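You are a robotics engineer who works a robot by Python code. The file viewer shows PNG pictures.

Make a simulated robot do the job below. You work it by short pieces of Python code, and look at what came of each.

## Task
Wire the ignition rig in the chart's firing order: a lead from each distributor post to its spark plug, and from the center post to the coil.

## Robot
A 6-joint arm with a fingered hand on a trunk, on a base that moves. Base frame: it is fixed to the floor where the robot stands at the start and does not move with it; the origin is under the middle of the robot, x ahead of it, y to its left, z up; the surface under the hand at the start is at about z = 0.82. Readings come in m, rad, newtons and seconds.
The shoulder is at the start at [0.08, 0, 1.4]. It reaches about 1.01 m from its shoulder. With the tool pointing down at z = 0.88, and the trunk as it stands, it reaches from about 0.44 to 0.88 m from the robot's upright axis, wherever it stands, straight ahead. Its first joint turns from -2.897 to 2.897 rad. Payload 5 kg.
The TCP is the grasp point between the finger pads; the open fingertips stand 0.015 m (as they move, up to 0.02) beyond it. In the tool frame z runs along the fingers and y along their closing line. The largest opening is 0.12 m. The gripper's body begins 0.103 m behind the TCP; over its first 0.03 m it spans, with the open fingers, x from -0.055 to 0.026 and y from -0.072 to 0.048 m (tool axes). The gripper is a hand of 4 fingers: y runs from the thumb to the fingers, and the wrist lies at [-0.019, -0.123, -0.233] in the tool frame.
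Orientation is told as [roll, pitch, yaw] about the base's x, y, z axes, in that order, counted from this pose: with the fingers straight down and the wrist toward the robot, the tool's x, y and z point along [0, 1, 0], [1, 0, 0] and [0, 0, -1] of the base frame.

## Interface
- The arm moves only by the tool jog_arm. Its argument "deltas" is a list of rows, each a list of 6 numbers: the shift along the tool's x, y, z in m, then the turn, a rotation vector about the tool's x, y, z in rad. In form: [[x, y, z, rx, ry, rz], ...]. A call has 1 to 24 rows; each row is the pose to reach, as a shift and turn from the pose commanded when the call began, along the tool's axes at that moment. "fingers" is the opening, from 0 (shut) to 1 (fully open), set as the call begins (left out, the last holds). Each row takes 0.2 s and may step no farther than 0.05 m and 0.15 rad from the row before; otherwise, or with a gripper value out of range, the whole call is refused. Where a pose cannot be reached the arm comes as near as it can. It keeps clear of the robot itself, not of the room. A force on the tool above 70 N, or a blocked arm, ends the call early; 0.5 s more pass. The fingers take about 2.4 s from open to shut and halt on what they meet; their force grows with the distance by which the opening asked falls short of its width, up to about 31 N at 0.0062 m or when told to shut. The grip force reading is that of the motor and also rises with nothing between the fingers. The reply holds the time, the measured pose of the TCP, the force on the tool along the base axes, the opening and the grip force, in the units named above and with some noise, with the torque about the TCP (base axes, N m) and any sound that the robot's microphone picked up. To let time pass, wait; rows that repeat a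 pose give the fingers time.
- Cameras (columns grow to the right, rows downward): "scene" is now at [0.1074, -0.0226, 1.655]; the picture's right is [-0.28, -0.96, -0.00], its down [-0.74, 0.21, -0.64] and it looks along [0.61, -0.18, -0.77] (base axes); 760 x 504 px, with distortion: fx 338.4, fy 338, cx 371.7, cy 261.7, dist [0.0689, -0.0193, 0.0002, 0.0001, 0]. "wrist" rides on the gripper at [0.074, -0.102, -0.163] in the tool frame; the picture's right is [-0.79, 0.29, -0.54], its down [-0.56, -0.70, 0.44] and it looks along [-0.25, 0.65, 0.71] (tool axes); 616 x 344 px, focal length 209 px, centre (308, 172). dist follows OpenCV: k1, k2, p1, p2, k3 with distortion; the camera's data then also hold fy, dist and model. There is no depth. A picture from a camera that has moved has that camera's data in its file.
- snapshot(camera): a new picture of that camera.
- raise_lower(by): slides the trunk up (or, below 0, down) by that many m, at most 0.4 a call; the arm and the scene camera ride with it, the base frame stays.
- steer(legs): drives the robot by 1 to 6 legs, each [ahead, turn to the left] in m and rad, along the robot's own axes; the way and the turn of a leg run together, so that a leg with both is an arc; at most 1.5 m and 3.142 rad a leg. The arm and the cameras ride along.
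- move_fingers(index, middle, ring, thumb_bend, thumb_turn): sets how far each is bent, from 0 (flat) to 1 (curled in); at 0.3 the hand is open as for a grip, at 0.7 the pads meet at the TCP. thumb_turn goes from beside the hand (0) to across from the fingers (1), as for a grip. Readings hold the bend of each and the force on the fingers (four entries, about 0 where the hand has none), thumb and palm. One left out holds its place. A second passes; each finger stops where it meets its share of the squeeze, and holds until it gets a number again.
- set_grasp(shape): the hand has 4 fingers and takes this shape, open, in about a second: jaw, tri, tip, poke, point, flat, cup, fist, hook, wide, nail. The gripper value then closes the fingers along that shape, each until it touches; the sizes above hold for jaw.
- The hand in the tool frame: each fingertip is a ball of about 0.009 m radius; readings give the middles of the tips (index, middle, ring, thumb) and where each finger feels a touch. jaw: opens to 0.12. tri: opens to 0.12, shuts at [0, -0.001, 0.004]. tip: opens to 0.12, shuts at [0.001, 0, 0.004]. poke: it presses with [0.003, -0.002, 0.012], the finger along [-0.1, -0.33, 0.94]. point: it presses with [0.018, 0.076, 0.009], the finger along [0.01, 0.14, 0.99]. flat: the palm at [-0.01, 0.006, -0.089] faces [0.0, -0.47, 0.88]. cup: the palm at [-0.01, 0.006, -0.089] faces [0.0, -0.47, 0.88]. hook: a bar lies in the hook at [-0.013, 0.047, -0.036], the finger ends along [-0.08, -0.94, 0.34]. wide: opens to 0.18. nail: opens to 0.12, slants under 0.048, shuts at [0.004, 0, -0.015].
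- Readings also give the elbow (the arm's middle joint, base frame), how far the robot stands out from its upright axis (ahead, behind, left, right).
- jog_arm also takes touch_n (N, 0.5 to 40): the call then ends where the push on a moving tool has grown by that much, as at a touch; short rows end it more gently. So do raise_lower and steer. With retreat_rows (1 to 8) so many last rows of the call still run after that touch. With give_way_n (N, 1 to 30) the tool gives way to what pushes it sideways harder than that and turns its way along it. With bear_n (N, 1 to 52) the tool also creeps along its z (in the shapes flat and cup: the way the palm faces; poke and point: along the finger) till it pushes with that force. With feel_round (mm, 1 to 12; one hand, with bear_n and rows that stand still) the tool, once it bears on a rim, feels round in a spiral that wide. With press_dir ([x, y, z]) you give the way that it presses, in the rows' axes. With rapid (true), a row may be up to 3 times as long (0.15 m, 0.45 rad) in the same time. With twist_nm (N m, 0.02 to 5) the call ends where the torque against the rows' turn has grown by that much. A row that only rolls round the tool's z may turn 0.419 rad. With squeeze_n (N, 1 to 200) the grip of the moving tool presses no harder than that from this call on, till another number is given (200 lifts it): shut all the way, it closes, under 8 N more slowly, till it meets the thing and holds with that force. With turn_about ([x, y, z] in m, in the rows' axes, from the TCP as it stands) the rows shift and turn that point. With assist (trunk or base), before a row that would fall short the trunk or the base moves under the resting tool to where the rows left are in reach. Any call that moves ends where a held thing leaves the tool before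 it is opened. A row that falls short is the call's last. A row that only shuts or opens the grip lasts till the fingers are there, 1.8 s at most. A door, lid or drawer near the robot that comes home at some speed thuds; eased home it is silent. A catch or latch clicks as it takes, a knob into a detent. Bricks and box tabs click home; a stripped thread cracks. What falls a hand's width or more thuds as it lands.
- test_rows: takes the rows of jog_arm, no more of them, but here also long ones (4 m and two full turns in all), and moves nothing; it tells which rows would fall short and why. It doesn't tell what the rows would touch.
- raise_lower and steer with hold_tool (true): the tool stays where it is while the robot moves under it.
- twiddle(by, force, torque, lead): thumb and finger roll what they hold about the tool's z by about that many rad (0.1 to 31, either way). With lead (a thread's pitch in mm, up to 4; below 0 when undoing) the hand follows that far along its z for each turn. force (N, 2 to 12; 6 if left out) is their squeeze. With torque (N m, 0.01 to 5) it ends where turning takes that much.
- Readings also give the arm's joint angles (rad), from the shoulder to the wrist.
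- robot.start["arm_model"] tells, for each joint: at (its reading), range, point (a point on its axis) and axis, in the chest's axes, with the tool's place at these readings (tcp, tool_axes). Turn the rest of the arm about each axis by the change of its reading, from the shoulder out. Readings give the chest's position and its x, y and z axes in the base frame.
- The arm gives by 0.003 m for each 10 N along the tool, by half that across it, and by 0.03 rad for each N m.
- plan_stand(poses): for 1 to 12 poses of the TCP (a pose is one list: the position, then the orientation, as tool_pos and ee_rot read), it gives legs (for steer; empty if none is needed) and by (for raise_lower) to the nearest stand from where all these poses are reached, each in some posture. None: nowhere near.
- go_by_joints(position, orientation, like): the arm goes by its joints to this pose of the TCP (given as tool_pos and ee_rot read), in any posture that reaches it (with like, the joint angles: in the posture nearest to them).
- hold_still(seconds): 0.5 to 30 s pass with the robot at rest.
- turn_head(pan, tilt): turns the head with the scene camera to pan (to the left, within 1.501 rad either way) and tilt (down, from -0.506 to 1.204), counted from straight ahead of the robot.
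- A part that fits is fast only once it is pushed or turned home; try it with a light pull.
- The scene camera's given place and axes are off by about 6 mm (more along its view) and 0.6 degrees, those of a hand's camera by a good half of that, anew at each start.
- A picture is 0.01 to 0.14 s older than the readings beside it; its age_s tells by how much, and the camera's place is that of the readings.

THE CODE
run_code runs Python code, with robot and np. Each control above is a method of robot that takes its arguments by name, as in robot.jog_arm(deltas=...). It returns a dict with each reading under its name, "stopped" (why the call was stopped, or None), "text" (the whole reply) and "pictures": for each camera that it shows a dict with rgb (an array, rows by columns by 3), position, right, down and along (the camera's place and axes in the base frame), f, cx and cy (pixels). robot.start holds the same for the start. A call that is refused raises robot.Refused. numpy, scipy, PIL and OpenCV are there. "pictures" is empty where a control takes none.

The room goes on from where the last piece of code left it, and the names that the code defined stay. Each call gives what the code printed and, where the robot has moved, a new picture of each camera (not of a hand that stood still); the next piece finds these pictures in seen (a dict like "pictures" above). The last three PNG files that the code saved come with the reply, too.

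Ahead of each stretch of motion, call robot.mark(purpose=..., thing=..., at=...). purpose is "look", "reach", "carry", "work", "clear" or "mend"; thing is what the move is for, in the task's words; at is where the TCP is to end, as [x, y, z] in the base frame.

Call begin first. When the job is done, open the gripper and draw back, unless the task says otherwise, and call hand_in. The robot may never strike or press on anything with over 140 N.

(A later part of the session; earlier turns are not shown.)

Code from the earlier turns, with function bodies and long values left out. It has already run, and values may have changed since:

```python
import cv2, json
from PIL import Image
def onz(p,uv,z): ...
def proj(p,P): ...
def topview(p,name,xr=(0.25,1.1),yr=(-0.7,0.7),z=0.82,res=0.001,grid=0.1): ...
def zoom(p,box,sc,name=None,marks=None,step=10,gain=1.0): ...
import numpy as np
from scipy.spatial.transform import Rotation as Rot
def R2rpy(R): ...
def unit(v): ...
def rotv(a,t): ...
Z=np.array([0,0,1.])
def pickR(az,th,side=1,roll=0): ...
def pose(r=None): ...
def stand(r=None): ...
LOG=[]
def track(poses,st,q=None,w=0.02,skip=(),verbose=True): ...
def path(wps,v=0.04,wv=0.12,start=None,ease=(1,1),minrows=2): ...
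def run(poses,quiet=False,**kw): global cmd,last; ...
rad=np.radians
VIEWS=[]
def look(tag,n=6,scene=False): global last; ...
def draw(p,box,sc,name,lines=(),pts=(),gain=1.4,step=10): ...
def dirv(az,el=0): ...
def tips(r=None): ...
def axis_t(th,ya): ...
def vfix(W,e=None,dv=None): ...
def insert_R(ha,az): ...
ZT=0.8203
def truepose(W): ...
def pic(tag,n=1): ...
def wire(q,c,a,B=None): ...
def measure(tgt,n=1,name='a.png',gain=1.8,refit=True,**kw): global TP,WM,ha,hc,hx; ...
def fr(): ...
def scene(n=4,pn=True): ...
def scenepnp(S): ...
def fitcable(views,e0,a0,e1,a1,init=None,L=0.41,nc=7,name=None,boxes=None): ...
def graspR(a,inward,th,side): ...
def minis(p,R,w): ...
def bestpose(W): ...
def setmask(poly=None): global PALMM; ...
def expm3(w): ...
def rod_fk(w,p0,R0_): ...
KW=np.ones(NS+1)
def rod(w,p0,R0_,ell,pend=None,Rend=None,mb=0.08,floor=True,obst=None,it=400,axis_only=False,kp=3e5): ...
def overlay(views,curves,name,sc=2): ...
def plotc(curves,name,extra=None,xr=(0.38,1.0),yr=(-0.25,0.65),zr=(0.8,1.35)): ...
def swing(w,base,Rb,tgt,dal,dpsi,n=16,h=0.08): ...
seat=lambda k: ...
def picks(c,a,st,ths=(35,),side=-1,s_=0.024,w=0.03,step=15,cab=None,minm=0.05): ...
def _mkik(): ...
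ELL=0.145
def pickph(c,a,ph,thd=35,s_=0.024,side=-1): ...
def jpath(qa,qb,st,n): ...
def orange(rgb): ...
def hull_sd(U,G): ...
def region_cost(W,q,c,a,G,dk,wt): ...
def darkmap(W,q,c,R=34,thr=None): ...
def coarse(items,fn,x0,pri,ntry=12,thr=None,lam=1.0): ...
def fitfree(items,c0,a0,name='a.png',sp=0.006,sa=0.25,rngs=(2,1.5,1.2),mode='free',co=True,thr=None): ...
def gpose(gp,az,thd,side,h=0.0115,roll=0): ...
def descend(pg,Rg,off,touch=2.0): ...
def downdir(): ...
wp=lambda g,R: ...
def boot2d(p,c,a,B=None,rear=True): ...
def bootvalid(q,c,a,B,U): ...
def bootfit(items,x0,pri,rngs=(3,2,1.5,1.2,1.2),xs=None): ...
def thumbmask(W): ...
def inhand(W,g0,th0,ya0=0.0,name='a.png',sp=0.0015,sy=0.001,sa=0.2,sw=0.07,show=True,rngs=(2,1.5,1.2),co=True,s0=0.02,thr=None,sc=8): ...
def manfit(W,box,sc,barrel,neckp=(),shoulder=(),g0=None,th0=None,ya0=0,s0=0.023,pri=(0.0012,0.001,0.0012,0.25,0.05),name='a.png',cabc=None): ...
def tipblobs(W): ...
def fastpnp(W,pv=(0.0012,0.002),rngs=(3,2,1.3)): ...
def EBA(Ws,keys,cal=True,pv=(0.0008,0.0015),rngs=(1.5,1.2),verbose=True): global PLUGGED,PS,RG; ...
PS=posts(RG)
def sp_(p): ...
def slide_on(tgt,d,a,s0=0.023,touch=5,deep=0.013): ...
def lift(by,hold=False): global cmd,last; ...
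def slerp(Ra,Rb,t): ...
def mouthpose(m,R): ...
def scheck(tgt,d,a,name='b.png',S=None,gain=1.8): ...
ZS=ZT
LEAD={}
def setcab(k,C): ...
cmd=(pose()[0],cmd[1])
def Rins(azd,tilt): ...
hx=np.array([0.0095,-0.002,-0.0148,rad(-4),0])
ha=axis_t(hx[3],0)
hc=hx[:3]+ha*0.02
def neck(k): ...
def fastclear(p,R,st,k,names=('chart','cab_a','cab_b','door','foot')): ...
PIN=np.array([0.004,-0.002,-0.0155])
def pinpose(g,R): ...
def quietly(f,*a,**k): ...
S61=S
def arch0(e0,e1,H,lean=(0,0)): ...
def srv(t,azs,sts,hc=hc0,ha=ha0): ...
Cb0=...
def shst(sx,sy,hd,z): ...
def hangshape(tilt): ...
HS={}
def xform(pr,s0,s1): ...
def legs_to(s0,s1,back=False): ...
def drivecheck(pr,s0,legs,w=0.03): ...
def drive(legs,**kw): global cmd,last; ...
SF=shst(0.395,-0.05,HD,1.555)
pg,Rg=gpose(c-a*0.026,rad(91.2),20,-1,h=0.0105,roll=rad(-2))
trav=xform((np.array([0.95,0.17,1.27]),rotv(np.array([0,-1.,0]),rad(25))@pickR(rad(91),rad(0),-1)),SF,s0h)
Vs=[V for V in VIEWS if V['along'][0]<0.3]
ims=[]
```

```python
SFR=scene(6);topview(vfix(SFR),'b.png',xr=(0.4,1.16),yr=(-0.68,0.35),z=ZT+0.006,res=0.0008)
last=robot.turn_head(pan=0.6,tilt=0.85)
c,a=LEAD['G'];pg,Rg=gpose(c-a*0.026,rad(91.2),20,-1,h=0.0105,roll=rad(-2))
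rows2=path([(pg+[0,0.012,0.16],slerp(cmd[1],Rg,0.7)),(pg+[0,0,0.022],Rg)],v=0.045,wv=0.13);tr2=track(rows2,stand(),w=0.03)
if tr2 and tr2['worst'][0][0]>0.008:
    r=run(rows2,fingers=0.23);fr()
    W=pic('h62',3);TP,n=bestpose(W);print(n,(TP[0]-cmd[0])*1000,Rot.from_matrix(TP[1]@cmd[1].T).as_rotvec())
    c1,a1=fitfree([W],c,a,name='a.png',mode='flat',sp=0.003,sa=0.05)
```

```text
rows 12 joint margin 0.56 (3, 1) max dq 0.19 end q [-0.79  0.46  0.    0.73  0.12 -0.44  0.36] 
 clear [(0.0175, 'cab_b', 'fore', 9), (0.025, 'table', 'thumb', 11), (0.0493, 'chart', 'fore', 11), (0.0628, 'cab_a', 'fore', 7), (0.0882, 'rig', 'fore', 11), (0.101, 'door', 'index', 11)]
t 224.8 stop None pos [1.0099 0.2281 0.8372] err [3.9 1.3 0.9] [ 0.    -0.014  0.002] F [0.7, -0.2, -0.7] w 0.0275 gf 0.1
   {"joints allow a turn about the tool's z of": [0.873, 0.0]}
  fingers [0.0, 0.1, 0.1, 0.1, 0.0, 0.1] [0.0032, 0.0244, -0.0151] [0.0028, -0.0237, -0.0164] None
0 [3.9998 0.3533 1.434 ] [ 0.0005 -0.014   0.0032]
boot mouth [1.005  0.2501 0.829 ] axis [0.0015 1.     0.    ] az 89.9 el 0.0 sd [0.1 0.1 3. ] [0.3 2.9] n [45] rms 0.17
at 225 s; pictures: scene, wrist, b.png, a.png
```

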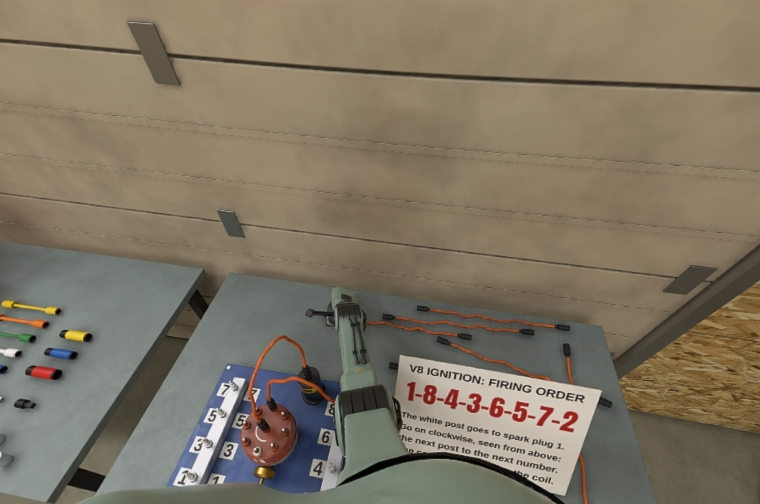

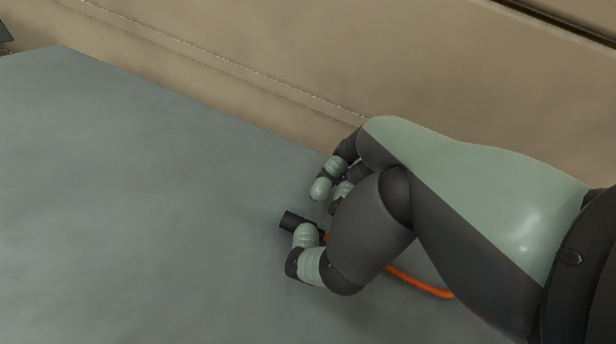

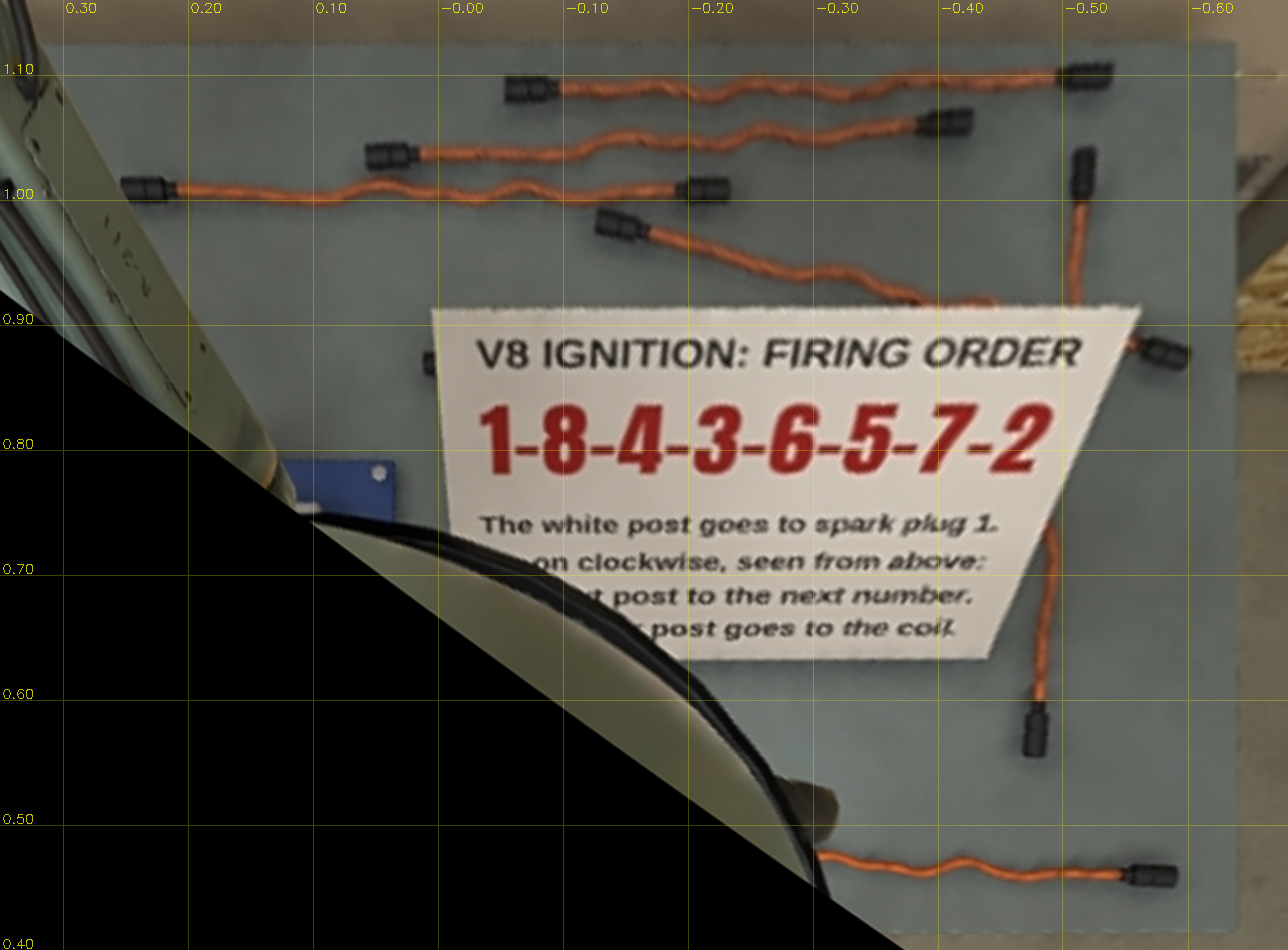

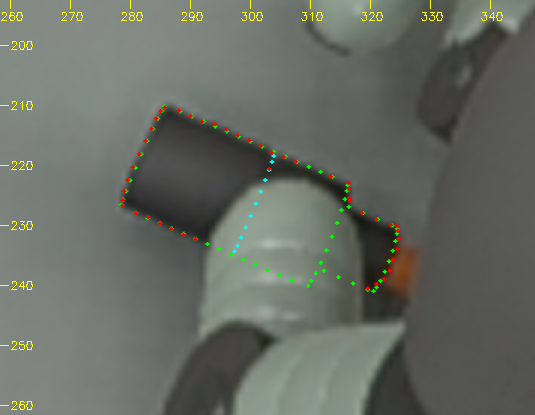

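```python
def pinch(c,a,th,TP,side=-1,s_=0.026,roll=-1.5,sq=8,zs=None,fit=True):
    global cmd,hc,ha,hx
    az=np.arctan2(a[1],a[0]);gp=c-a*s_
    pg,Rg=gpose(gp,az,th,side,h=0.0105+(ZS-ZT),roll=rad(roll*-side));off=TP[0]-cmd[0]
    r=descend(pg,Rg,off);print(tips())
    r=run([cmd]*3,fingers=0,squeeze_n=sq,bear_n=2.5,press_dir=downdir());fr()
    cmd=(np.r_[cmd[0][:2],pose()[0][2]],cmd[1])
    W=pic('grip',3)
    if fit: hc,ha,hx=inhand(W,[0.009,-0.002,-0.013],rad(th),0,name='a.png')
    return W
W=pinch(c1,a1,21,TP)
```

```text
t 226.6 stop stopped in row 5: the force on the tool changed by as much as was asked; the commanded pose now lies on the row's line, as far along as the tool got pos [1.0039 0.2288 0.8155] err [0. 0. 0.] [0. 0. 0.] F [0.1, -0.6, 1.0] w 0.0275 gf 0.2
   {'touch': [None, None, None, [-0.003, -0.0271, -0.0072]], "joints allow a turn about the tool's z of": [0.0, 0.0], 'stopped in row 5': "the force on the tool changed by as much as was asked; the commanded pose now lies on the row's line, as far along as the tool got"}
[[1.0277 0.2266 0.8316]
 [0.9796 0.2254 0.8309]]
t 229.0 stop None pos [1.0032 0.2289 0.8139] err [-0.7  0.1 -1.6] [0. 0. 0.] F [-0.7, 0.3, 3.5] w 0.0119 gf 8.7
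   {'mean force': [-1.26, 0.36, 3.4], 'touch': [[0.0045, 0.0065, -0.0156], None, None, [0.0004, -0.0133, -0.0137]], "joints allow a turn about the tool's z of": [0.0, 0.0]}
  fingers [6.2, 0.0, 0.0, 0.1, 9.6, 0.0] [0.0048, 0.013, -0.0152] [0.0027, -0.0174, -0.0175] [[0.0045, 0.0065, -0.0156], None, None, [0.0004, -0.0133, -0.0137]]
inhand pt [  7.6  -2.9 -14.8] th 23.1 yaw -1.5 sd [0.24 0.47 0.75] [1.5 1. ] mouth [26.  -3.4 -6.9] n 33 6 rms 0.12
at 229 s; pictures: scene, wrist, a.png
```

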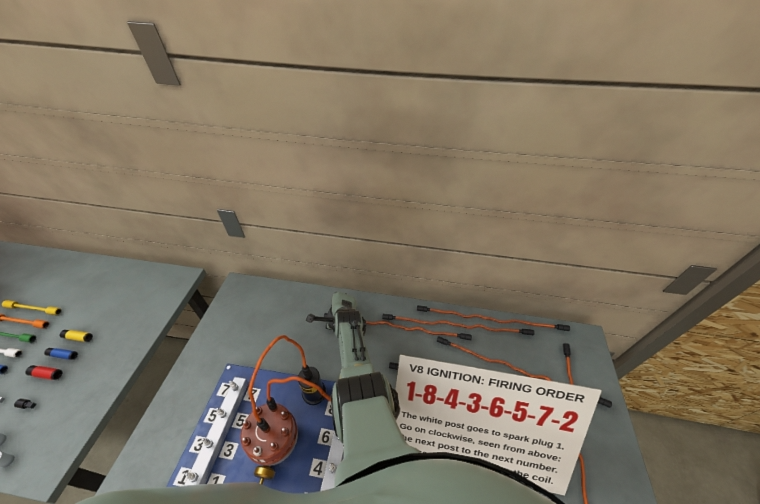

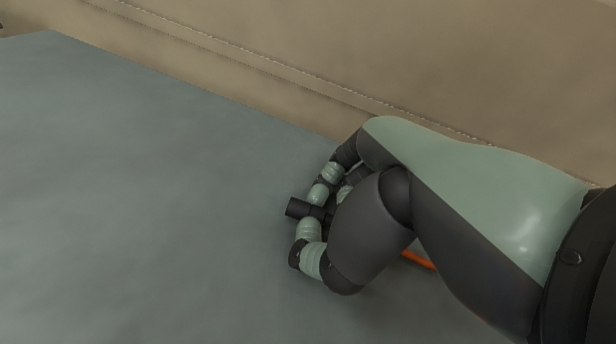

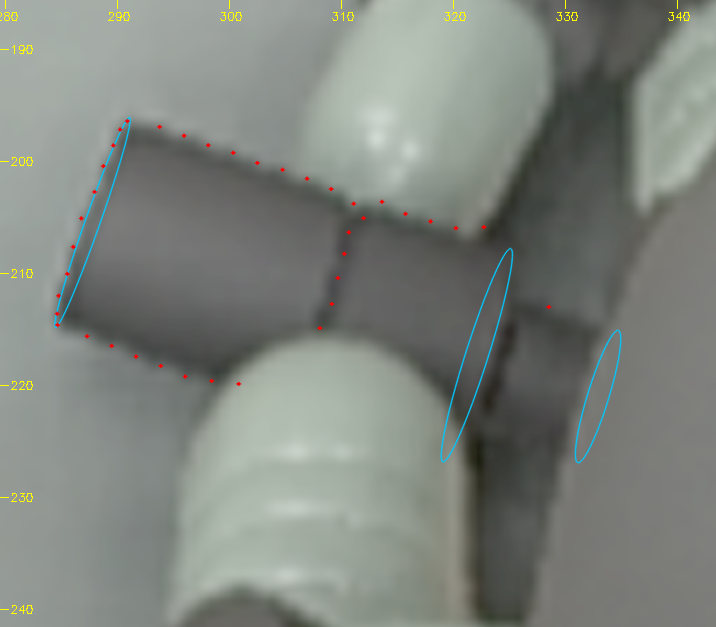

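```python
for z0 in(0.932,1.01):
    Rb=np.eye(3);w,P,Rs=rod(np.tile([0.12,0,0],(len(KW),1)),np.array([0,0,z0]),Rb,ELL,floor=True,it=2500,mb=0.0);print(z0,np.round(P[[4,8,12,-2]][:,1:],3).tolist())
s0=stand();lg=[[-0.315,0]]
pitch=lambda d:rotv(np.array([0,-1.,0]),rad(d))
Rp=cmd[1]
for pz,pt,px,py in((1.43,25,0.87,0.117),(1.43,35,0.88,0.112),(1.40,25,0.87,0.117),(1.46,40,0.89,0.108)):
    H1=pinpose([px,py,pz],pitch(pt)@Rp)
    rows=path([pinpose([1.003,0.228,0.87],Rp),pinpose([0.985,0.235,1.05],pitch(5)@Rp),pinpose([0.94,0.19,1.29],pitch(pt*0.7)@Rp),H1],v=0.04,wv=0.12)
    tr=track(rows,s0,w=0.013);st=drivecheck(H1,s0,lg)
```

```text
0.932 [[-0.07, 0.998], [-0.169, 0.969], [-0.255, 0.909], [-0.342, 0.85]]
1.01 [[-0.073, 1.069], [-0.166, 1.023], [-0.235, 0.944], [-0.299, 0.861]]
rows 19 joint margin -0.02 (18, 3) max dq 0.20 end q [-0.68  0.48  0.    2.58  0.06 -1.9   0.34] 
 clear [(0.016, 'table', 'thumb', 0), (0.0226, 'cab_b', 'fore', 0), (0.0501, 'chart', 'fore', 0), (0.081, 'cab_a', 'fore', 0), (0.0825, 'rig', 'fore', 0), (0.1041, 'door', 'index', 1)]
drive end [ 0.037  0.109 -0.429  1.556] tcp [0.593 0.25  1.417] [(0.1423, 'cab_b', 'fore'), (0.1764, 'chart', 'fore'), (0.2009, 'cab_a', 'fore'), (0.2386, 'rig', 'fore')]
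rows 19 joint margin -0.03 (18, 3) max dq 0.20 end q [-0.67  0.35  0.    2.6   0.06 -1.61  0.28] 
 clear [(0.016, 'table', 'thumb', 0), (0.0226, 'cab_b', 'fore', 0), (0.0501, 'chart', 'fore', 0), (0.081, 'cab_a', 'fore', 0), (0.0824, 'rig', 'fore', 0), (0.1041, 'door', 'index', 1)]
drive end [ 0.037  0.109 -0.429  1.556] tcp [0.605 0.245 1.419] [(0.1632, 'cab_b', 'fore'), (0.2005, 'chart', 'fore'), (0.2278, 'cab_a', 'fore'), (0.2309, 'rig', 'fore')]
rows 18 joint margin -0.01 (17, 3) max dq 0.20 end q [-0.68  0.38  0.    2.58  0.06 -1.79  0.33] 
 clear [(0.0163, 'table', 'thumb', 0), (0.0226, 'cab_b', 'fore', 0), (0.0501, 'chart', 'fore', 0), (0.0811, 'cab_a', 'fore', 0), (0.0825, 'rig', 'fore', 0), (0.1041, 'door', 'index', 1)]
drive end [ 0.037  0.109 -0.429  1.556] tcp [0.593 0.25  1.387] [(0.1572, 'cab_b', 'fore'), (0.195, 'chart', 'fore'), (0.216, 'cab_a', 'thumb'), (0.2331, 'rig', 'fore')]
rows 19 joint margin -0.03 (18, 3) max dq 0.20 end q [-0.65  0.39  0.    2.6   0.07 -1.57  0.25] 
 clear [(0.0165, 'table', 'thumb', 0), (0.0226, 'cab_b', 'fore', 0), (0.0501, 'chart', 'fore', 0), (0.0812, 'cab_a', 'fore', 0), (0.0826, 'rig', 'fore', 0), (0.1041, 'door', 'index', 1)]
drive end [ 0.037  0.109 -0.429  1.556] tcp [0.616 0.241 1.45 ] [(0.1569, 'cab_b', 'fore'), (0.191, 'chart', 'fore'), (0.2217, 'cab_a', 'fore'), (0.2346, 'rig', 'fore')]
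at 229 s; pictures: none, as the robot has not moved
```

```python
px=0.925;H1=pinpose([px,0.165-0.456*(px-0.765),1.41],pitch(24)@Rp)
rows=path([pinpose([1.003,0.228,0.87],Rp),pinpose([0.99,0.235,1.05],pitch(5)@Rp),pinpose([0.96,0.185,1.27],pitch(17)@Rp),H1],v=0.036,wv=0.12)
tr=track(rows,s0,w=0.013)
if tr['margin']>0.08:
    robot.mark(purpose="carry",thing="lead to spark plug 7",at=[0.73,0.41,0.91])
    r=run(rows,squeeze_n=26);fr()
    W=look('c63',1);hc,ha,hx=inhand(W,hx[:3],hx[3],hx[4],name='a.png')
    S=scene(1);print(scenepnp(S));pin=pose()[0]+pose()[1]@PIN;ab=pose()[1]@ha;dv_=unit([-ab[0],-ab[1],0]);HC=pin+HS[90][:,:1]*dv_+HS[90][:,1:]*Z
    overlay([S],[(HC,(0,255,0))],'b.png');print(HC[-1])
```

```text
rows 20 joint margin 0.14 (19, 3) max dq 0.18 end q [-0.57  0.47  0.    2.43  0.17 -1.75  0.31] 
 clear [(0.0148, 'table', 'thumb', 0), (0.0225, 'cab_b', 'fore', 0), (0.0501, 'chart', 'fore', 0), (0.0808, 'cab_a', 'fore', 0), (0.0821, 'rig', 'fore', 0), (0.1041, 'door', 'index', 1)]
t 233.4 stop None pos [0.9324 0.0918 1.3963] err [-1.4 -2.  -0.3] [ 0.006  0.002 -0.002] F [-0.2, -0.1, 0.0] w 0.0086 gf 26.2
   {'touch': [[0.0049, 0.0071, -0.0141], None, None, [0.0034, -0.0093, -0.0174]], "joints allow a turn about the tool's z of": [0.524, -1.571]}
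  fingers [24.0, 0.1, 0.1, 0.1, 24.0, 0.0] [0.0052, 0.0124, -0.015] [0.0019, -0.0163, -0.0172] [[0.0049, 0.0071, -0.0141], None, None, [0.0034, -0.0093, -0.0174]]
inhand pt [  7.9  -3.1 -14.9] th 22.6 yaw -0.3 sd [0.31 0.4  0.62] [2.1 1.3] mouth [26.3 -3.2 -7.2] n 37 4 rms 0.22
(243, 0.10634784457157154)
[ 0.9228 -0.06    0.9982]
at 236 s; pictures: scene, wrist, a.png, b.png
```

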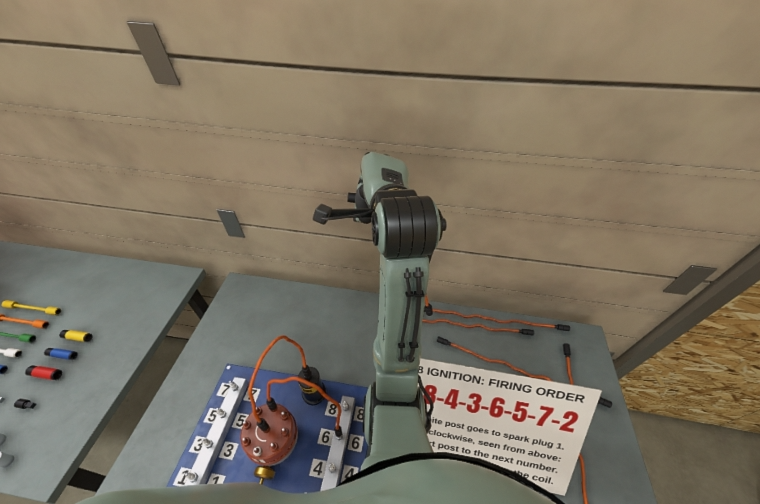

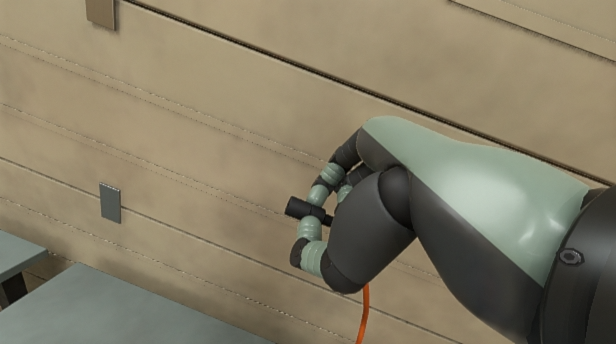

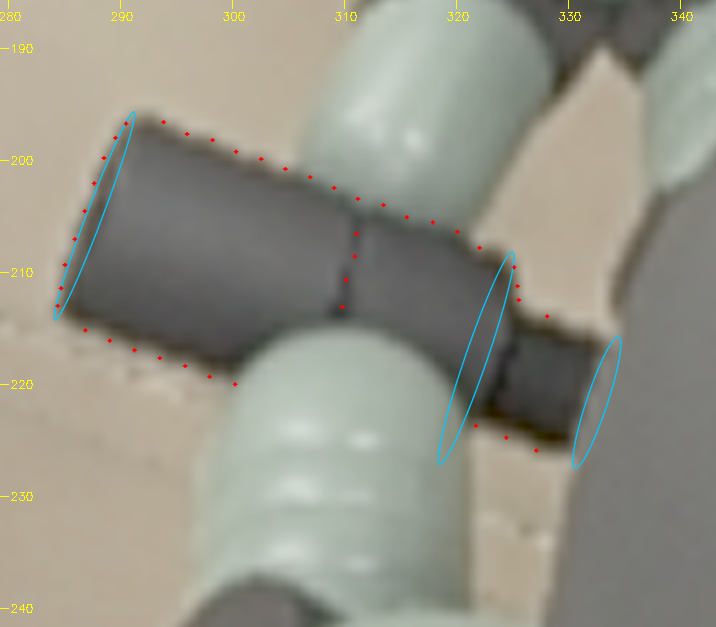

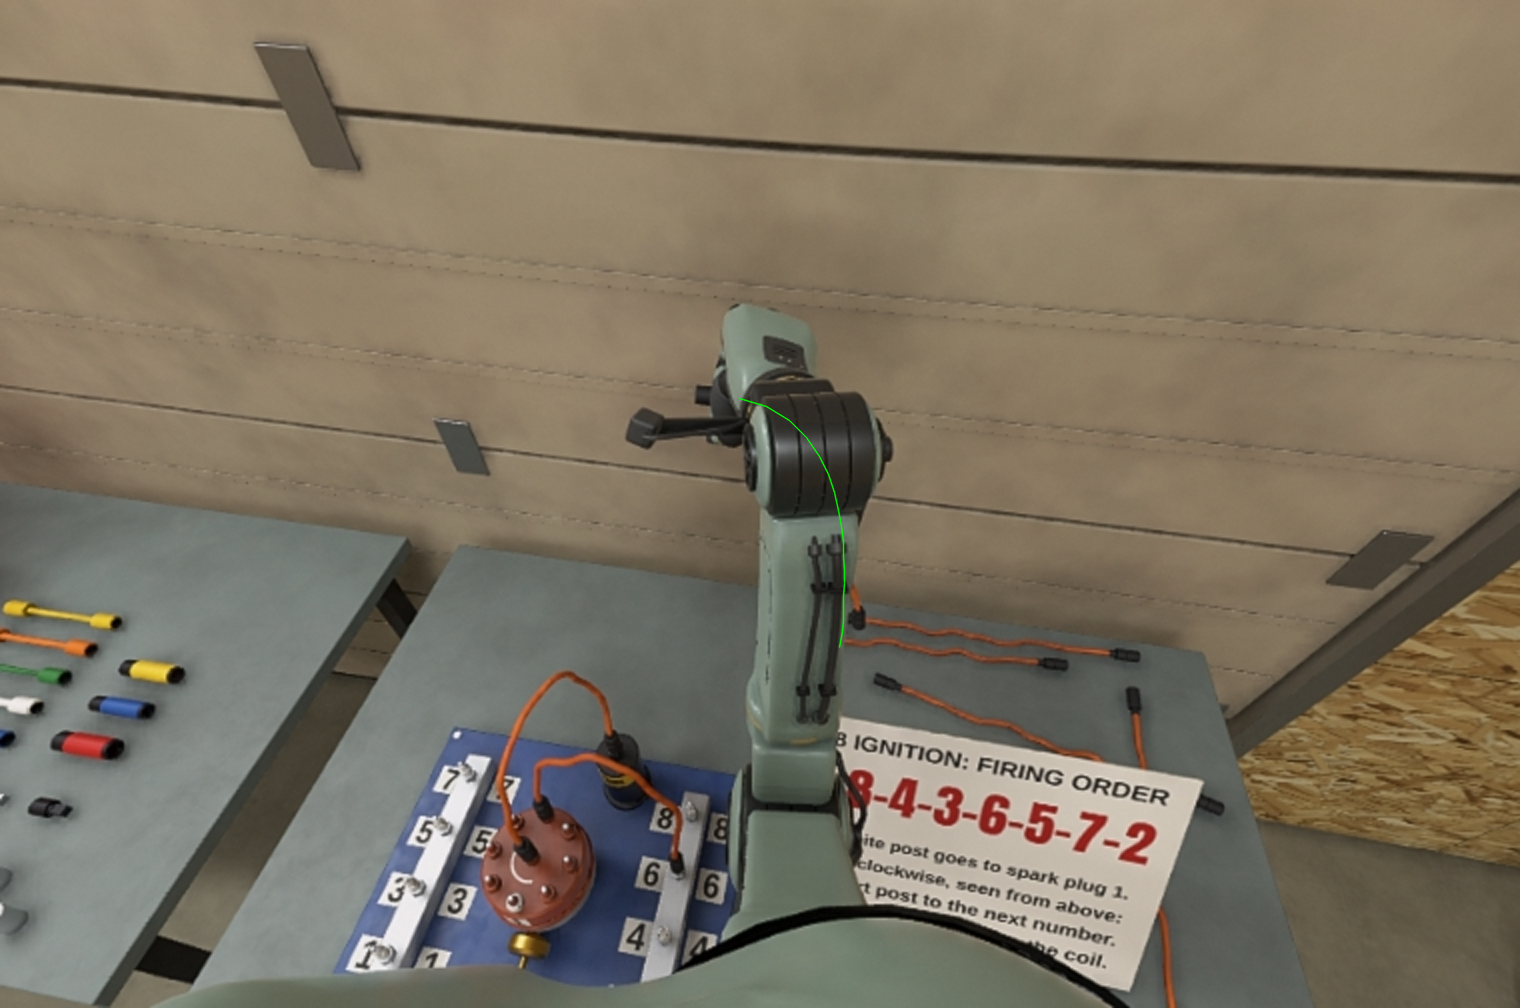

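```python
Ss=[scene(1) for i in range(8)];q=vfix(S)
ims=[zoom(x,(395,255,465,345),4,None,marks=proj(q,HC[-6:])) for x in Ss]
Image.fromarray(np.vstack([np.hstack(ims[:4]),np.hstack(ims[4:])])).save('a.png')
for z in(0.99,1.01,1.04): print(onz(q,(429,310),z))
```

```text
[ 0.9761 -0.0839  0.99  ]
[ 0.9629 -0.0824  1.01  ]
[ 0.943  -0.0802  1.04  ]
at 240 s; pictures: a.png
```

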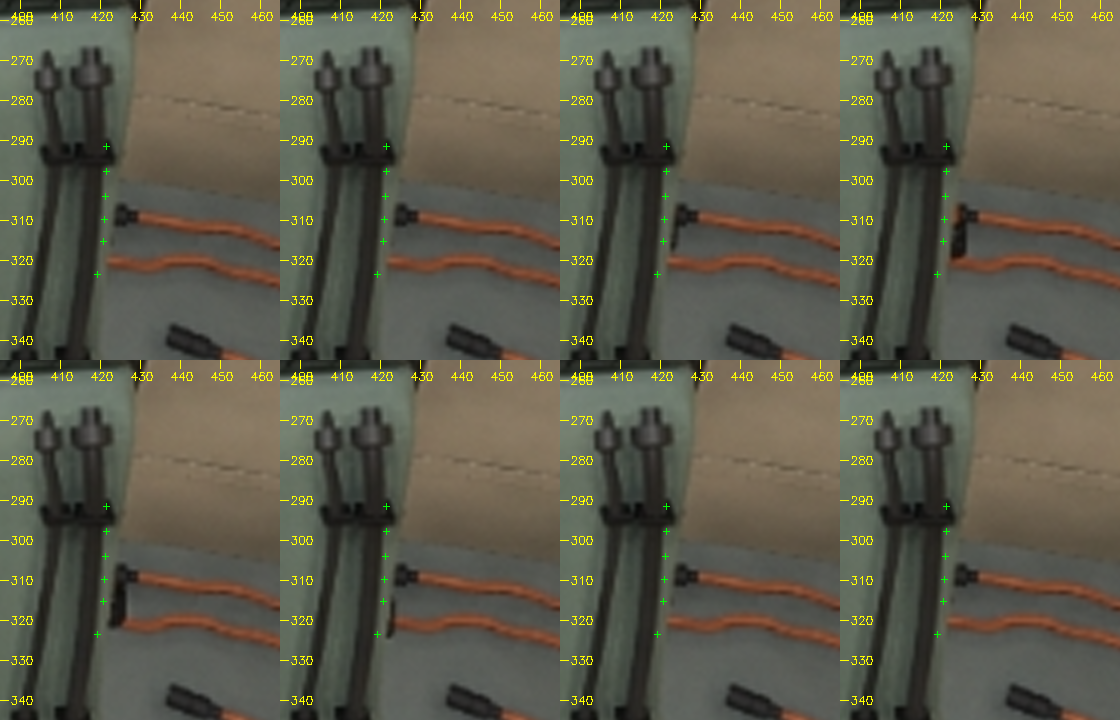

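```python
r=drive([[-0.315,0]]);fr()
W=look('c64',1);hc,ha,hx=inhand(W,hx[:3],hx[3],hx[4],name=None)
S=scene(1);print(scenepnp(S));pin=pose()[0]+pose()[1]@PIN;ab=pose()[1]@ha;dv_=unit([-ab[0],-ab[1],0]);HC=pin+HS[90][:,:1]*dv_+HS[90][:,1:]*Z
overlay([S],[(HC,(0,255,0))],'b.png');print(pin,HC[-1])
```

```text
stand [ 0.0365  0.1115 -0.4385  1.554 ] None
t 245.4 stop None pos [0.6462 0.2192 1.3961] err [-2.9 -1.8  0.9] [-0.001 -0.002 -0.001] F [-1.2, -0.9, -0.3] w 0.0089 gf 25.8
   {'touch': [[0.0055, 0.0067, -0.015], None, None, [0.003, -0.0104, -0.0168]]}
  fingers [25.8, 0.1, 0.0, 0.0, 26.0, 0.1] [0.0052, 0.0124, -0.015] [0.0019, -0.0163, -0.0172] [[0.0055, 0.0067, -0.015], None, None, [0.003, -0.0104, -0.0168]]
inhand pt [  8.5  -3.1 -15.3] th 22.9 yaw 4.6 sd [0.26 0.42 0.66] [2.1 1.2] mouth [26.9 -1.5 -7.5] n 38 1 rms 0.16
(230, 0.14484557256818162)
[0.6374 0.2175 1.4095] [0.6235 0.0682 0.998 ]
at 248 s; pictures: scene, wrist, b.png
```

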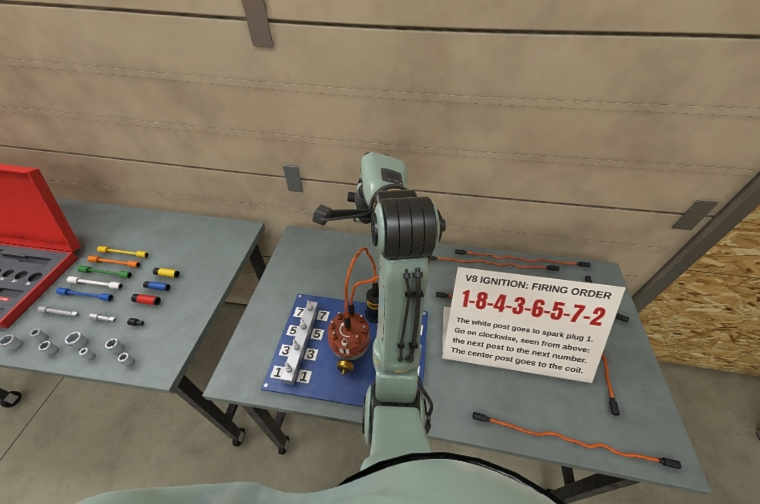

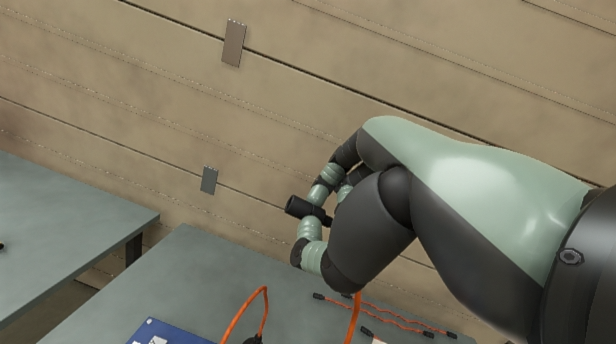

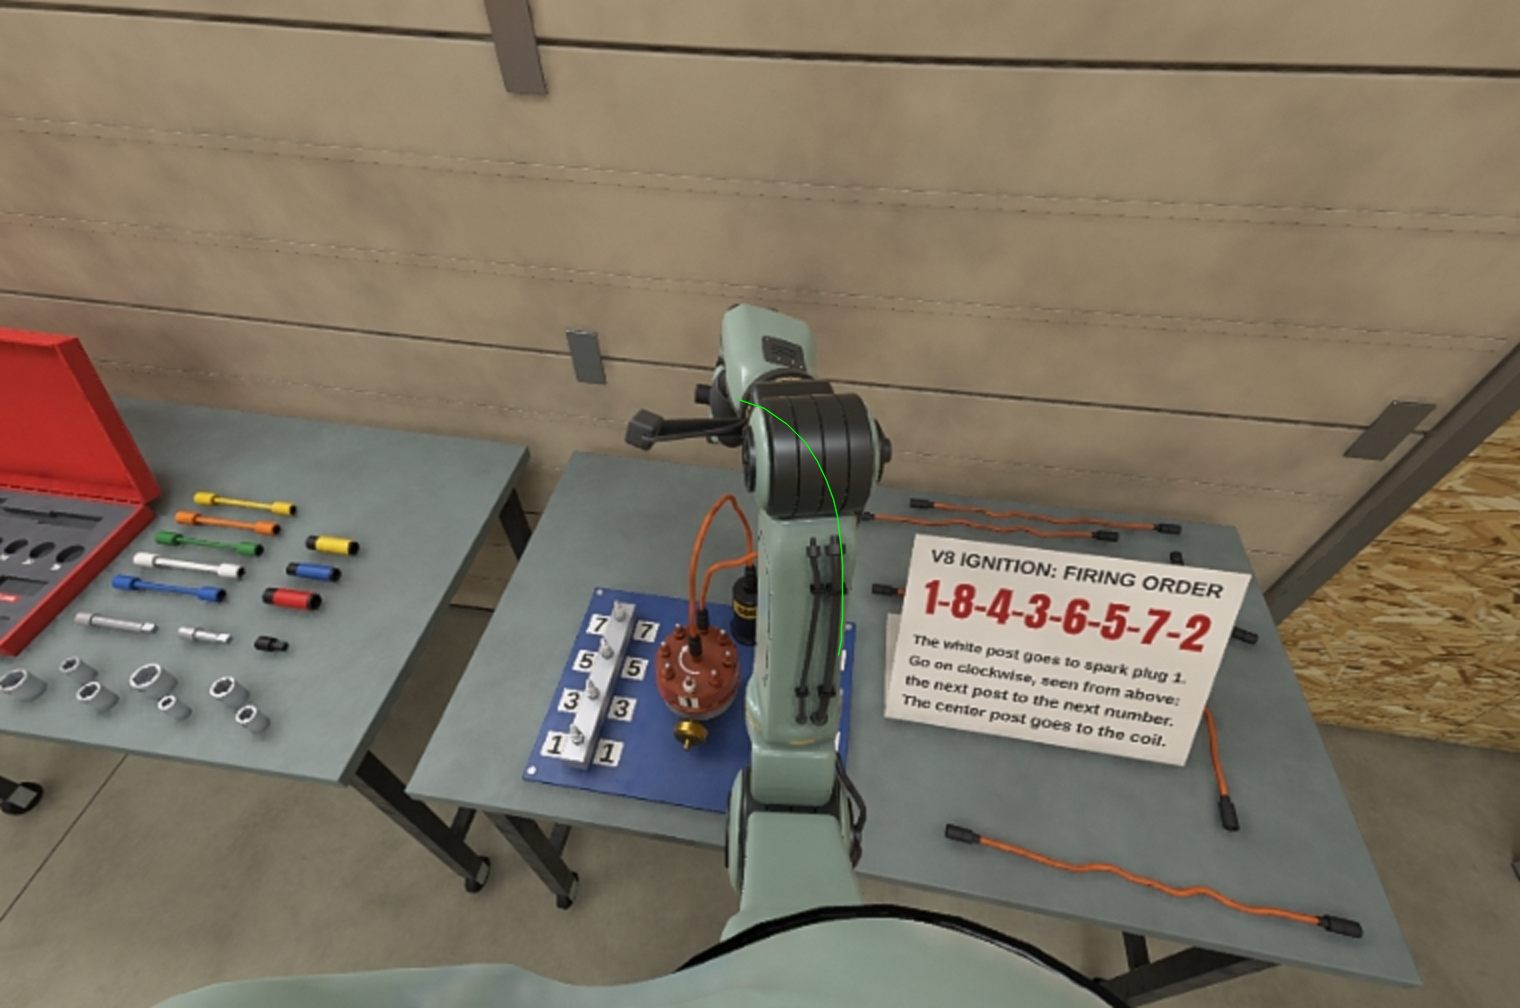

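```python
def natoff(h,tilt):
    a=dirv(rad(90),rad(tilt-90));z_=-a;x_=np.array([1.,0,0]);Rb=np.array([x_,np.cross(z_,x_),z_]).T
    w,P,Rs=rod(np.tile([0.06,0,0],(len(KW),1)),np.array([0,0,h])+z_*0.016,Rb,ELL,floor=True,it=800,mb=0.0)
    P=P[:-1];return P
for h,tl in((1.2,85),(1.17,80),(1.13,70),(1.08,55),(1.03,35),(0.98,15),(0.94,0)):
    P=natoff(h,tl);print(h,tl,np.round(P[-1],3),np.round(P[8],3))
hx=np.array([0.0079,-0.003,-0.0149,rad(22.6),0]);ha=axis_t(hx[3],0);hc=hx[:3]+ha*0.02
def Rboot(azm,tilt,spin=0):
    "boot mouth toward azimuth azm, tilted from straight down by tilt; natural hand; spin about the boot's axis"
    R=pickR(rad(azm),hx[3],-1);y=R[:,1];R=rotv(y,-rad(90-tilt)*np.sign(np.cross(R@ha,-Z)@-y))@R
    return rotv(-(R@ha),rad(spin))@R
print(np.round(Rboot(90,0)-Rins(-90,np.degrees(hx[3])),3).max(),Rboot(50,60)@ha)
```

```text
1.2 85 [-0.    -0.233  0.867] [-0.    -0.157  1.063]
1.17 80 [-0.    -0.27   0.863] [-0.    -0.168  1.047]
1.13 70 [-0.    -0.303  0.86 ] [-0.   -0.18  1.03]
1.08 55 [-0.    -0.33   0.857] [-0.    -0.19   1.013]
1.03 35 [-0.    -0.339  0.855] [-0.    -0.19   1.004]
0.98 15 [-0.    -0.337  0.855] [-0.    -0.181  0.995]
0.94 0 [-0.    -0.331  0.854] [-0.    -0.168  0.986]
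-0.0 [ 0.5567  0.6634 -0.5   ]
at 248 s; pictures: none, as the robot has not moved
```

```python
SFw=Ss[0];print(scenepnp(SFw));S64=S
Ca=fitcable([SFw,S61,S64],neck('C'),-Z,neck('coil'),-Z,init=arch0(neck('C'),neck('coil'),0.16,(0.02,0.01)))
Cb=fitcable([SFw,S61],neck('S6'),-Z,neck('P4'),-Z,init=Cb0[[2,3,4,5,7,8,9]])
def ovl(views,curves,name,box=None,sc=4):
    ims=[]
    for V in views:
        q=vfix(V);u=proj(q,[0.63,0.26,0.98]);b=(u[0]-85,u[1]-100,u[0]+85,u[1]+70) if box is None else box
        ims.append(draw(V,b,sc,None,lines=[(proj(q,C),col) for C,col in curves],gain=1.2,step=20))
    Image.fromarray(np.hstack(ims)).save(name)
ovl([SFw,S61,S64],[(Ca,(0,255,0)),(Cb,(0,255,255))],'a.png',sc=3);setcab('a',Ca);setcab('b',Cb);print(np.round(Ca[::6],3).tolist());print(np.round(Cb[::6],3).tolist())
s0=stand();s1=s0[:3]+(s0[3]-0.065,)
Ri=insert_R(ha,rad(-47));t=PS['S7'];N_=np.array([0.448,0.195,0]);u=dirv(rad(40))
A1=pinpose(N_+u*0.10+[0,0,1.34],pitch(4)@Rboot(55,90))
rowsA=path([pinpose([0.575,0.215,1.40],pitch(10)@Rboot(75,90)),A1],v=0.025,wv=0.1)
tr=track(rowsA,s0,w=0.013)
A2=(A1[0]-[0,0,0.065],A1[1]);Rb=Rboot(50,85)
wps=[pinpose(N_+u*0.17+[0,0,1.235],Rb),pinpose(N_+u*0.26+[0,0.01,1.19],slerp(Rb,Ri,0.15)),pinpose(N_+u*0.315+[0,0.015,1.11],slerp(Rb,Ri,0.42)),pinpose(t+[-0.005,0.005,0.11],slerp(Rb,Ri,0.8)),mouthpose(t+[0,0,0.03],Ri),mouthpose(t+[0,0,0.007],Ri)]
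rowsB=path(wps,start=A2,v=0.03,wv=0.12);tr2=track(rowsB,s1,q=tr['q'],w=0.013);print(np.round(tr2['qs'],2)[::3])
```

```text
(243, 0.10104250910359655)
[[0.611, 0.263, 1.016], [0.626, 0.267, 1.057], [0.646, 0.27, 1.096], [0.654, 0.264, 1.138], [0.673, 0.256, 1.165], [0.709, 0.256, 1.155], [0.719, 0.266, 1.118], [0.711, 0.276, 1.077], [0.707, 0.257, 1.044], [0.73, 0.222, 1.027]]
[[0.646, 0.106, 0.932], [0.66, 0.101, 0.973], [0.679, 0.104, 1.014], [0.686, 0.121, 1.053], [0.682, 0.141, 1.093], [0.673, 0.164, 1.127], [0.664, 0.201, 1.135], [0.666, 0.231, 1.112], [0.679, 0.249, 1.076], [0.672, 0.26, 1.041]]
rows 10 joint margin -0.22 (6, 5) max dq 0.16 end q [-1.03  0.4   0.    2.56 -0.63 -2.18  0.77] 
 clear [(0.2065, 'cab_a', 'index', 9), (0.2313, 'cab_b', 'index', 9), (0.2861, 'rig', 'fore', 4), (0.3371, 'table', 'fore', 8), (0.3401, 'board', 'fore', 0), (0.399, 'chart', 'fore', 2)]
rows 23 joint margin -0.14 (2, 5) max dq 0.12 end q [-1.24  0.52  0.    0.83 -1.34 -0.91  0.28] 
 clear [(0.0258, 'rig', 'ttip', 22), (0.0745, 'cab_a', 'curl', 6), (0.0832, 'board', 'cam', 22), (0.0899, 'table', 'cam', 22), (0.1241, 'cab_b', 'curl', 5), (0.1413, 'table2', 'cam', 17)]
[[-1.04  0.41  0.    2.51 -0.65 -2.18  0.79]
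 [-1.08  0.48  0.    2.19 -0.67 -2.11  0.92]
 [-1.14  0.54  0.    1.86 -0.72 -1.87  0.84]
 [-1.19  0.56  0.    1.59 -0.81 -1.64  0.69]
 [-1.22  0.55  0.    1.39 -0.92 -1.44  0.53]
 [-1.24  0.53  0.    1.23 -1.02 -1.25  0.37]
 [-1.25  0.51  0.    1.08 -1.16 -1.07  0.23]
 [-1.24  0.51  0.    0.89 -1.31 -0.92  0.23]]
at 248 s; pictures: a.png
```

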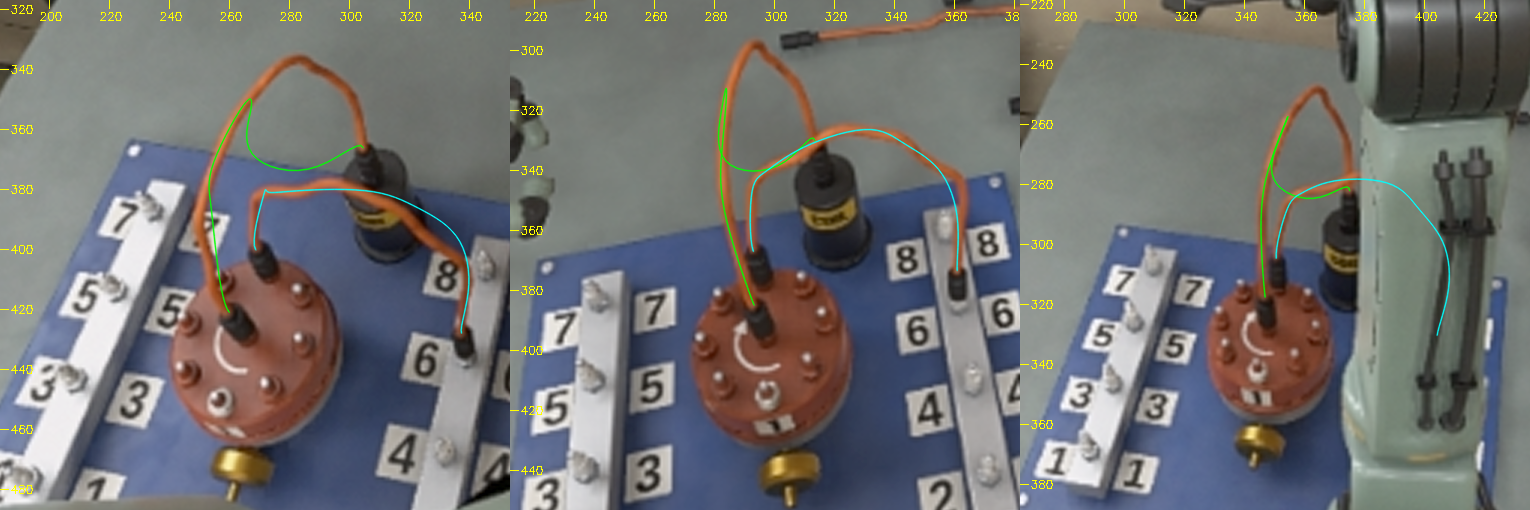

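```python
Ca=np.array([[0.611,0.263,1.016],[0.622,0.268,1.057],[0.638,0.271,1.10],[0.655,0.266,1.14],[0.68,0.256,1.167],[0.715,0.247,1.168],[0.745,0.235,1.14],[0.757,0.222,1.095],[0.757,0.213,1.05],[0.749,0.209,1.007]]);setcab('a',np.repeat(Ca,2,0))
HT=sorted(HS);HO=np.array([HS[k][-1] for k in HT])
def hangpose(T,azm,tilt,pt=0):
    "tool pose that lets the free mouth hang at T; pt pitches the hand forward about the boot's horizontal direction"
    o=np.interp(tilt,HT,HO[:,0]);dz=np.interp(tilt,HT,HO[:,1])
    return pinpose(np.array(T)+dirv(rad(azm))*o-[0,0,dz],Rboot(azm,tilt,pt))
print(np.round(Rboot(88,90,24)-cmd[1],2))
wpsA=[hangpose([0.56,0.075,0.975],66,82,22),hangpose([0.49,0.125,0.94],48,72,18),hangpose([0.455,0.175,0.90],42,68,12)]
rowsA=path(wpsA,v=0.02,wv=0.08);tr=track(rowsA,s0,w=0.013);print(np.round(tr['qs'],2)[::2])
A2=(rowsA[-1][0]-[0,0,0.06],rowsA[-1][1]);Rb=A2[1];s1=s0[:3]+(s0[3]-0.06,);print(A2[0]+A2[1]@PIN)
wps=[pinpose(N_+u*0.25+[0,0.012,1.18],slerp(Rb,Ri,0.08)),pinpose(N_+u*0.315+[0,0.018,1.11],slerp(Rb,Ri,0.35)),pinpose(t+[-0.005,0.005,0.11],slerp(Rb,Ri,0.78)),mouthpose(t+[0,0,0.03],Ri),mouthpose(t+[0,0,0.007],Ri)]
rowsB=path(wps,start=A2,v=0.026,wv=0.11);tr2=track(rowsB,s1,q=tr['q'],w=0.013);print(np.round(tr2['qs'],2)[::3])
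```

```text
[[ 0.03  0.02 -0.02]
 [-0.01 -0.03  0.02]
 [ 0.03 -0.03 -0.  ]]
rows 16 joint margin -0.09 (15, 5) max dq 0.12 end q [-1.17  0.5   0.    2.02 -1.03 -2.1   0.74] 
 clear [(0.1313, 'cab_a', 'index', 15), (0.1665, 'cab_b', 'index', 15), (0.2588, 'rig', 'ttip', 15), (0.335, 'table', 'fore', 2), (0.3386, 'board', 'fore', 1), (0.3768, 'chart', 'index', 11)]
[[-0.58  0.47  0.    2.43  0.13 -1.76  0.32]
 [-0.67  0.46  0.    2.45 -0.07 -1.79  0.35]
 [-0.78  0.45  0.    2.44 -0.32 -1.82  0.38]
 [-0.88  0.45  0.    2.4  -0.54 -1.86  0.42]
 [-0.98  0.46  0.    2.33 -0.75 -1.9   0.47]
 [-1.06  0.48  0.    2.22 -0.93 -1.95  0.53]
 [-1.13  0.49  0.    2.11 -1.03 -2.03  0.63]
 [-1.16  0.5   0.    2.03 -1.04 -2.09  0.73]]
[0.5841 0.2913 1.2189]
rows 22 joint margin -0.02 (2, 5) max dq 0.10 end q [-1.24  0.53  0.    0.8  -1.36 -0.9   0.31] 
 clear [(0.0258, 'rig', 'ttip', 21), (0.0729, 'cab_a', 'index', 2), (0.0832, 'board', 'cam', 21), (0.0899, 'table', 'cam', 21), (0.1154, 'cab_b', 'index', 0), (0.1294, 'table2', 'cam', 15)]
[[-1.17  0.51  0.    1.99 -1.03 -2.09  0.76]
 [-1.21  0.58  0.    1.74 -0.99 -1.98  0.86]
 [-1.24  0.63  0.    1.44 -1.   -1.78  0.84]
 [-1.26  0.64  0.    1.23 -1.06 -1.57  0.72]
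 [-1.27  0.6   0.    1.12 -1.13 -1.38  0.56]
 [-1.27  0.56  0.    1.04 -1.19 -1.19  0.4 ]
 [-1.25  0.5   0.    0.99 -1.25 -1.    0.2 ]
 [-1.24  0.53  0.    0.8  -1.36 -0.9   0.31]]
at 248 s; pictures: none, as the robot has not moved
```

```python
wpsA=[hangpose([0.56,0.075,0.975],66,82,26),hangpose([0.49,0.125,0.94],48,72,30),hangpose([0.455,0.175,0.90],42,68,34)]
rowsA=path(wpsA,v=0.02,wv=0.08);tr=track(rowsA,s0,w=0.013)
A2=(rowsA[-1][0]-[0,0,0.06],rowsA[-1][1]);Rb=A2[1]
wps=[pinpose(N_+u*0.25+[0,0.012,1.18],slerp(Rb,Ri,0.08)),pinpose(N_+u*0.315+[0,0.018,1.11],slerp(Rb,Ri,0.35)),pinpose(t+[-0.005,0.005,0.11],slerp(Rb,Ri,0.78)),mouthpose(t+[0,0,0.03],Ri),mouthpose(t+[0,0,0.007],Ri)]
rowsB=path(wps,start=A2,v=0.026,wv=0.11);tr2=track(rowsB,s1,q=tr['q'],w=0.013)
if min(tr['margin'],tr2['margin'])>0.06:
    r=run(rowsA);fr()
    S=scene(1);print(scenepnp(S));pin=pose()[0]+pose()[1]@PIN;HC=pin-HS[70][:,:1]*dirv(rad(42))+HS[70][:,1:]*Z
    ovl([S],[(HC,(0,255,0))],'b.png',box=(260,200,440,420),sc=4);print(HC[-1])
```

```text
rows 15 joint margin 0.11 (3, 3) max dq 0.13 end q [-1.28  0.34  0.    2.04 -1.24 -1.79  0.73] 
 clear [(0.1365, 'cab_a', 'itip', 14), (0.1721, 'cab_b', 'itip', 14), (0.2516, 'rig', 'thumb', 14), (0.3325, 'table', 'fore', 4), (0.3377, 'board', 'fore', 2), (0.384, 'chart', 'itip', 9)]
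rows 20 joint margin 0.26 (2, 5) max dq 0.10 end q [-1.24  0.53  0.    0.8  -1.36 -0.9   0.31] 
 clear [(0.0258, 'rig', 'ttip', 19), (0.0832, 'board', 'cam', 19), (0.0848, 'cab_a', 'itip', 2), (0.0899, 'table', 'cam', 19), (0.1254, 'cab_b', 'itip', 0), (0.1326, 'table2', 'cam', 13)]
t 251.6 stop None pos [0.5878 0.2811 1.2675] err [-1.6 -0.7  0.6] [ 0.001 -0.006 -0.005] F [1.0, -0.1, 0.2] w 0.009 gf 26.2
   {'touch': [[0.0054, 0.0073, -0.0156], None, None, [0.0028, -0.0103, -0.0173]], "joints allow a turn about the tool's z of": [0.349, -1.745]}
  fingers [26.0, 0.0, 0.0, 0.0, 26.3, 0.0] [0.0052, 0.0124, -0.015] [0.0036, -0.0172, -0.0171] [[0.0054, 0.0073, -0.0156], None, None, [0.0028, -0.0103, -0.0173]]
(333, 0.1378409987968788)
[0.4546 0.1753 0.8973]
at 252 s; pictures: scene, wrist, b.png
```

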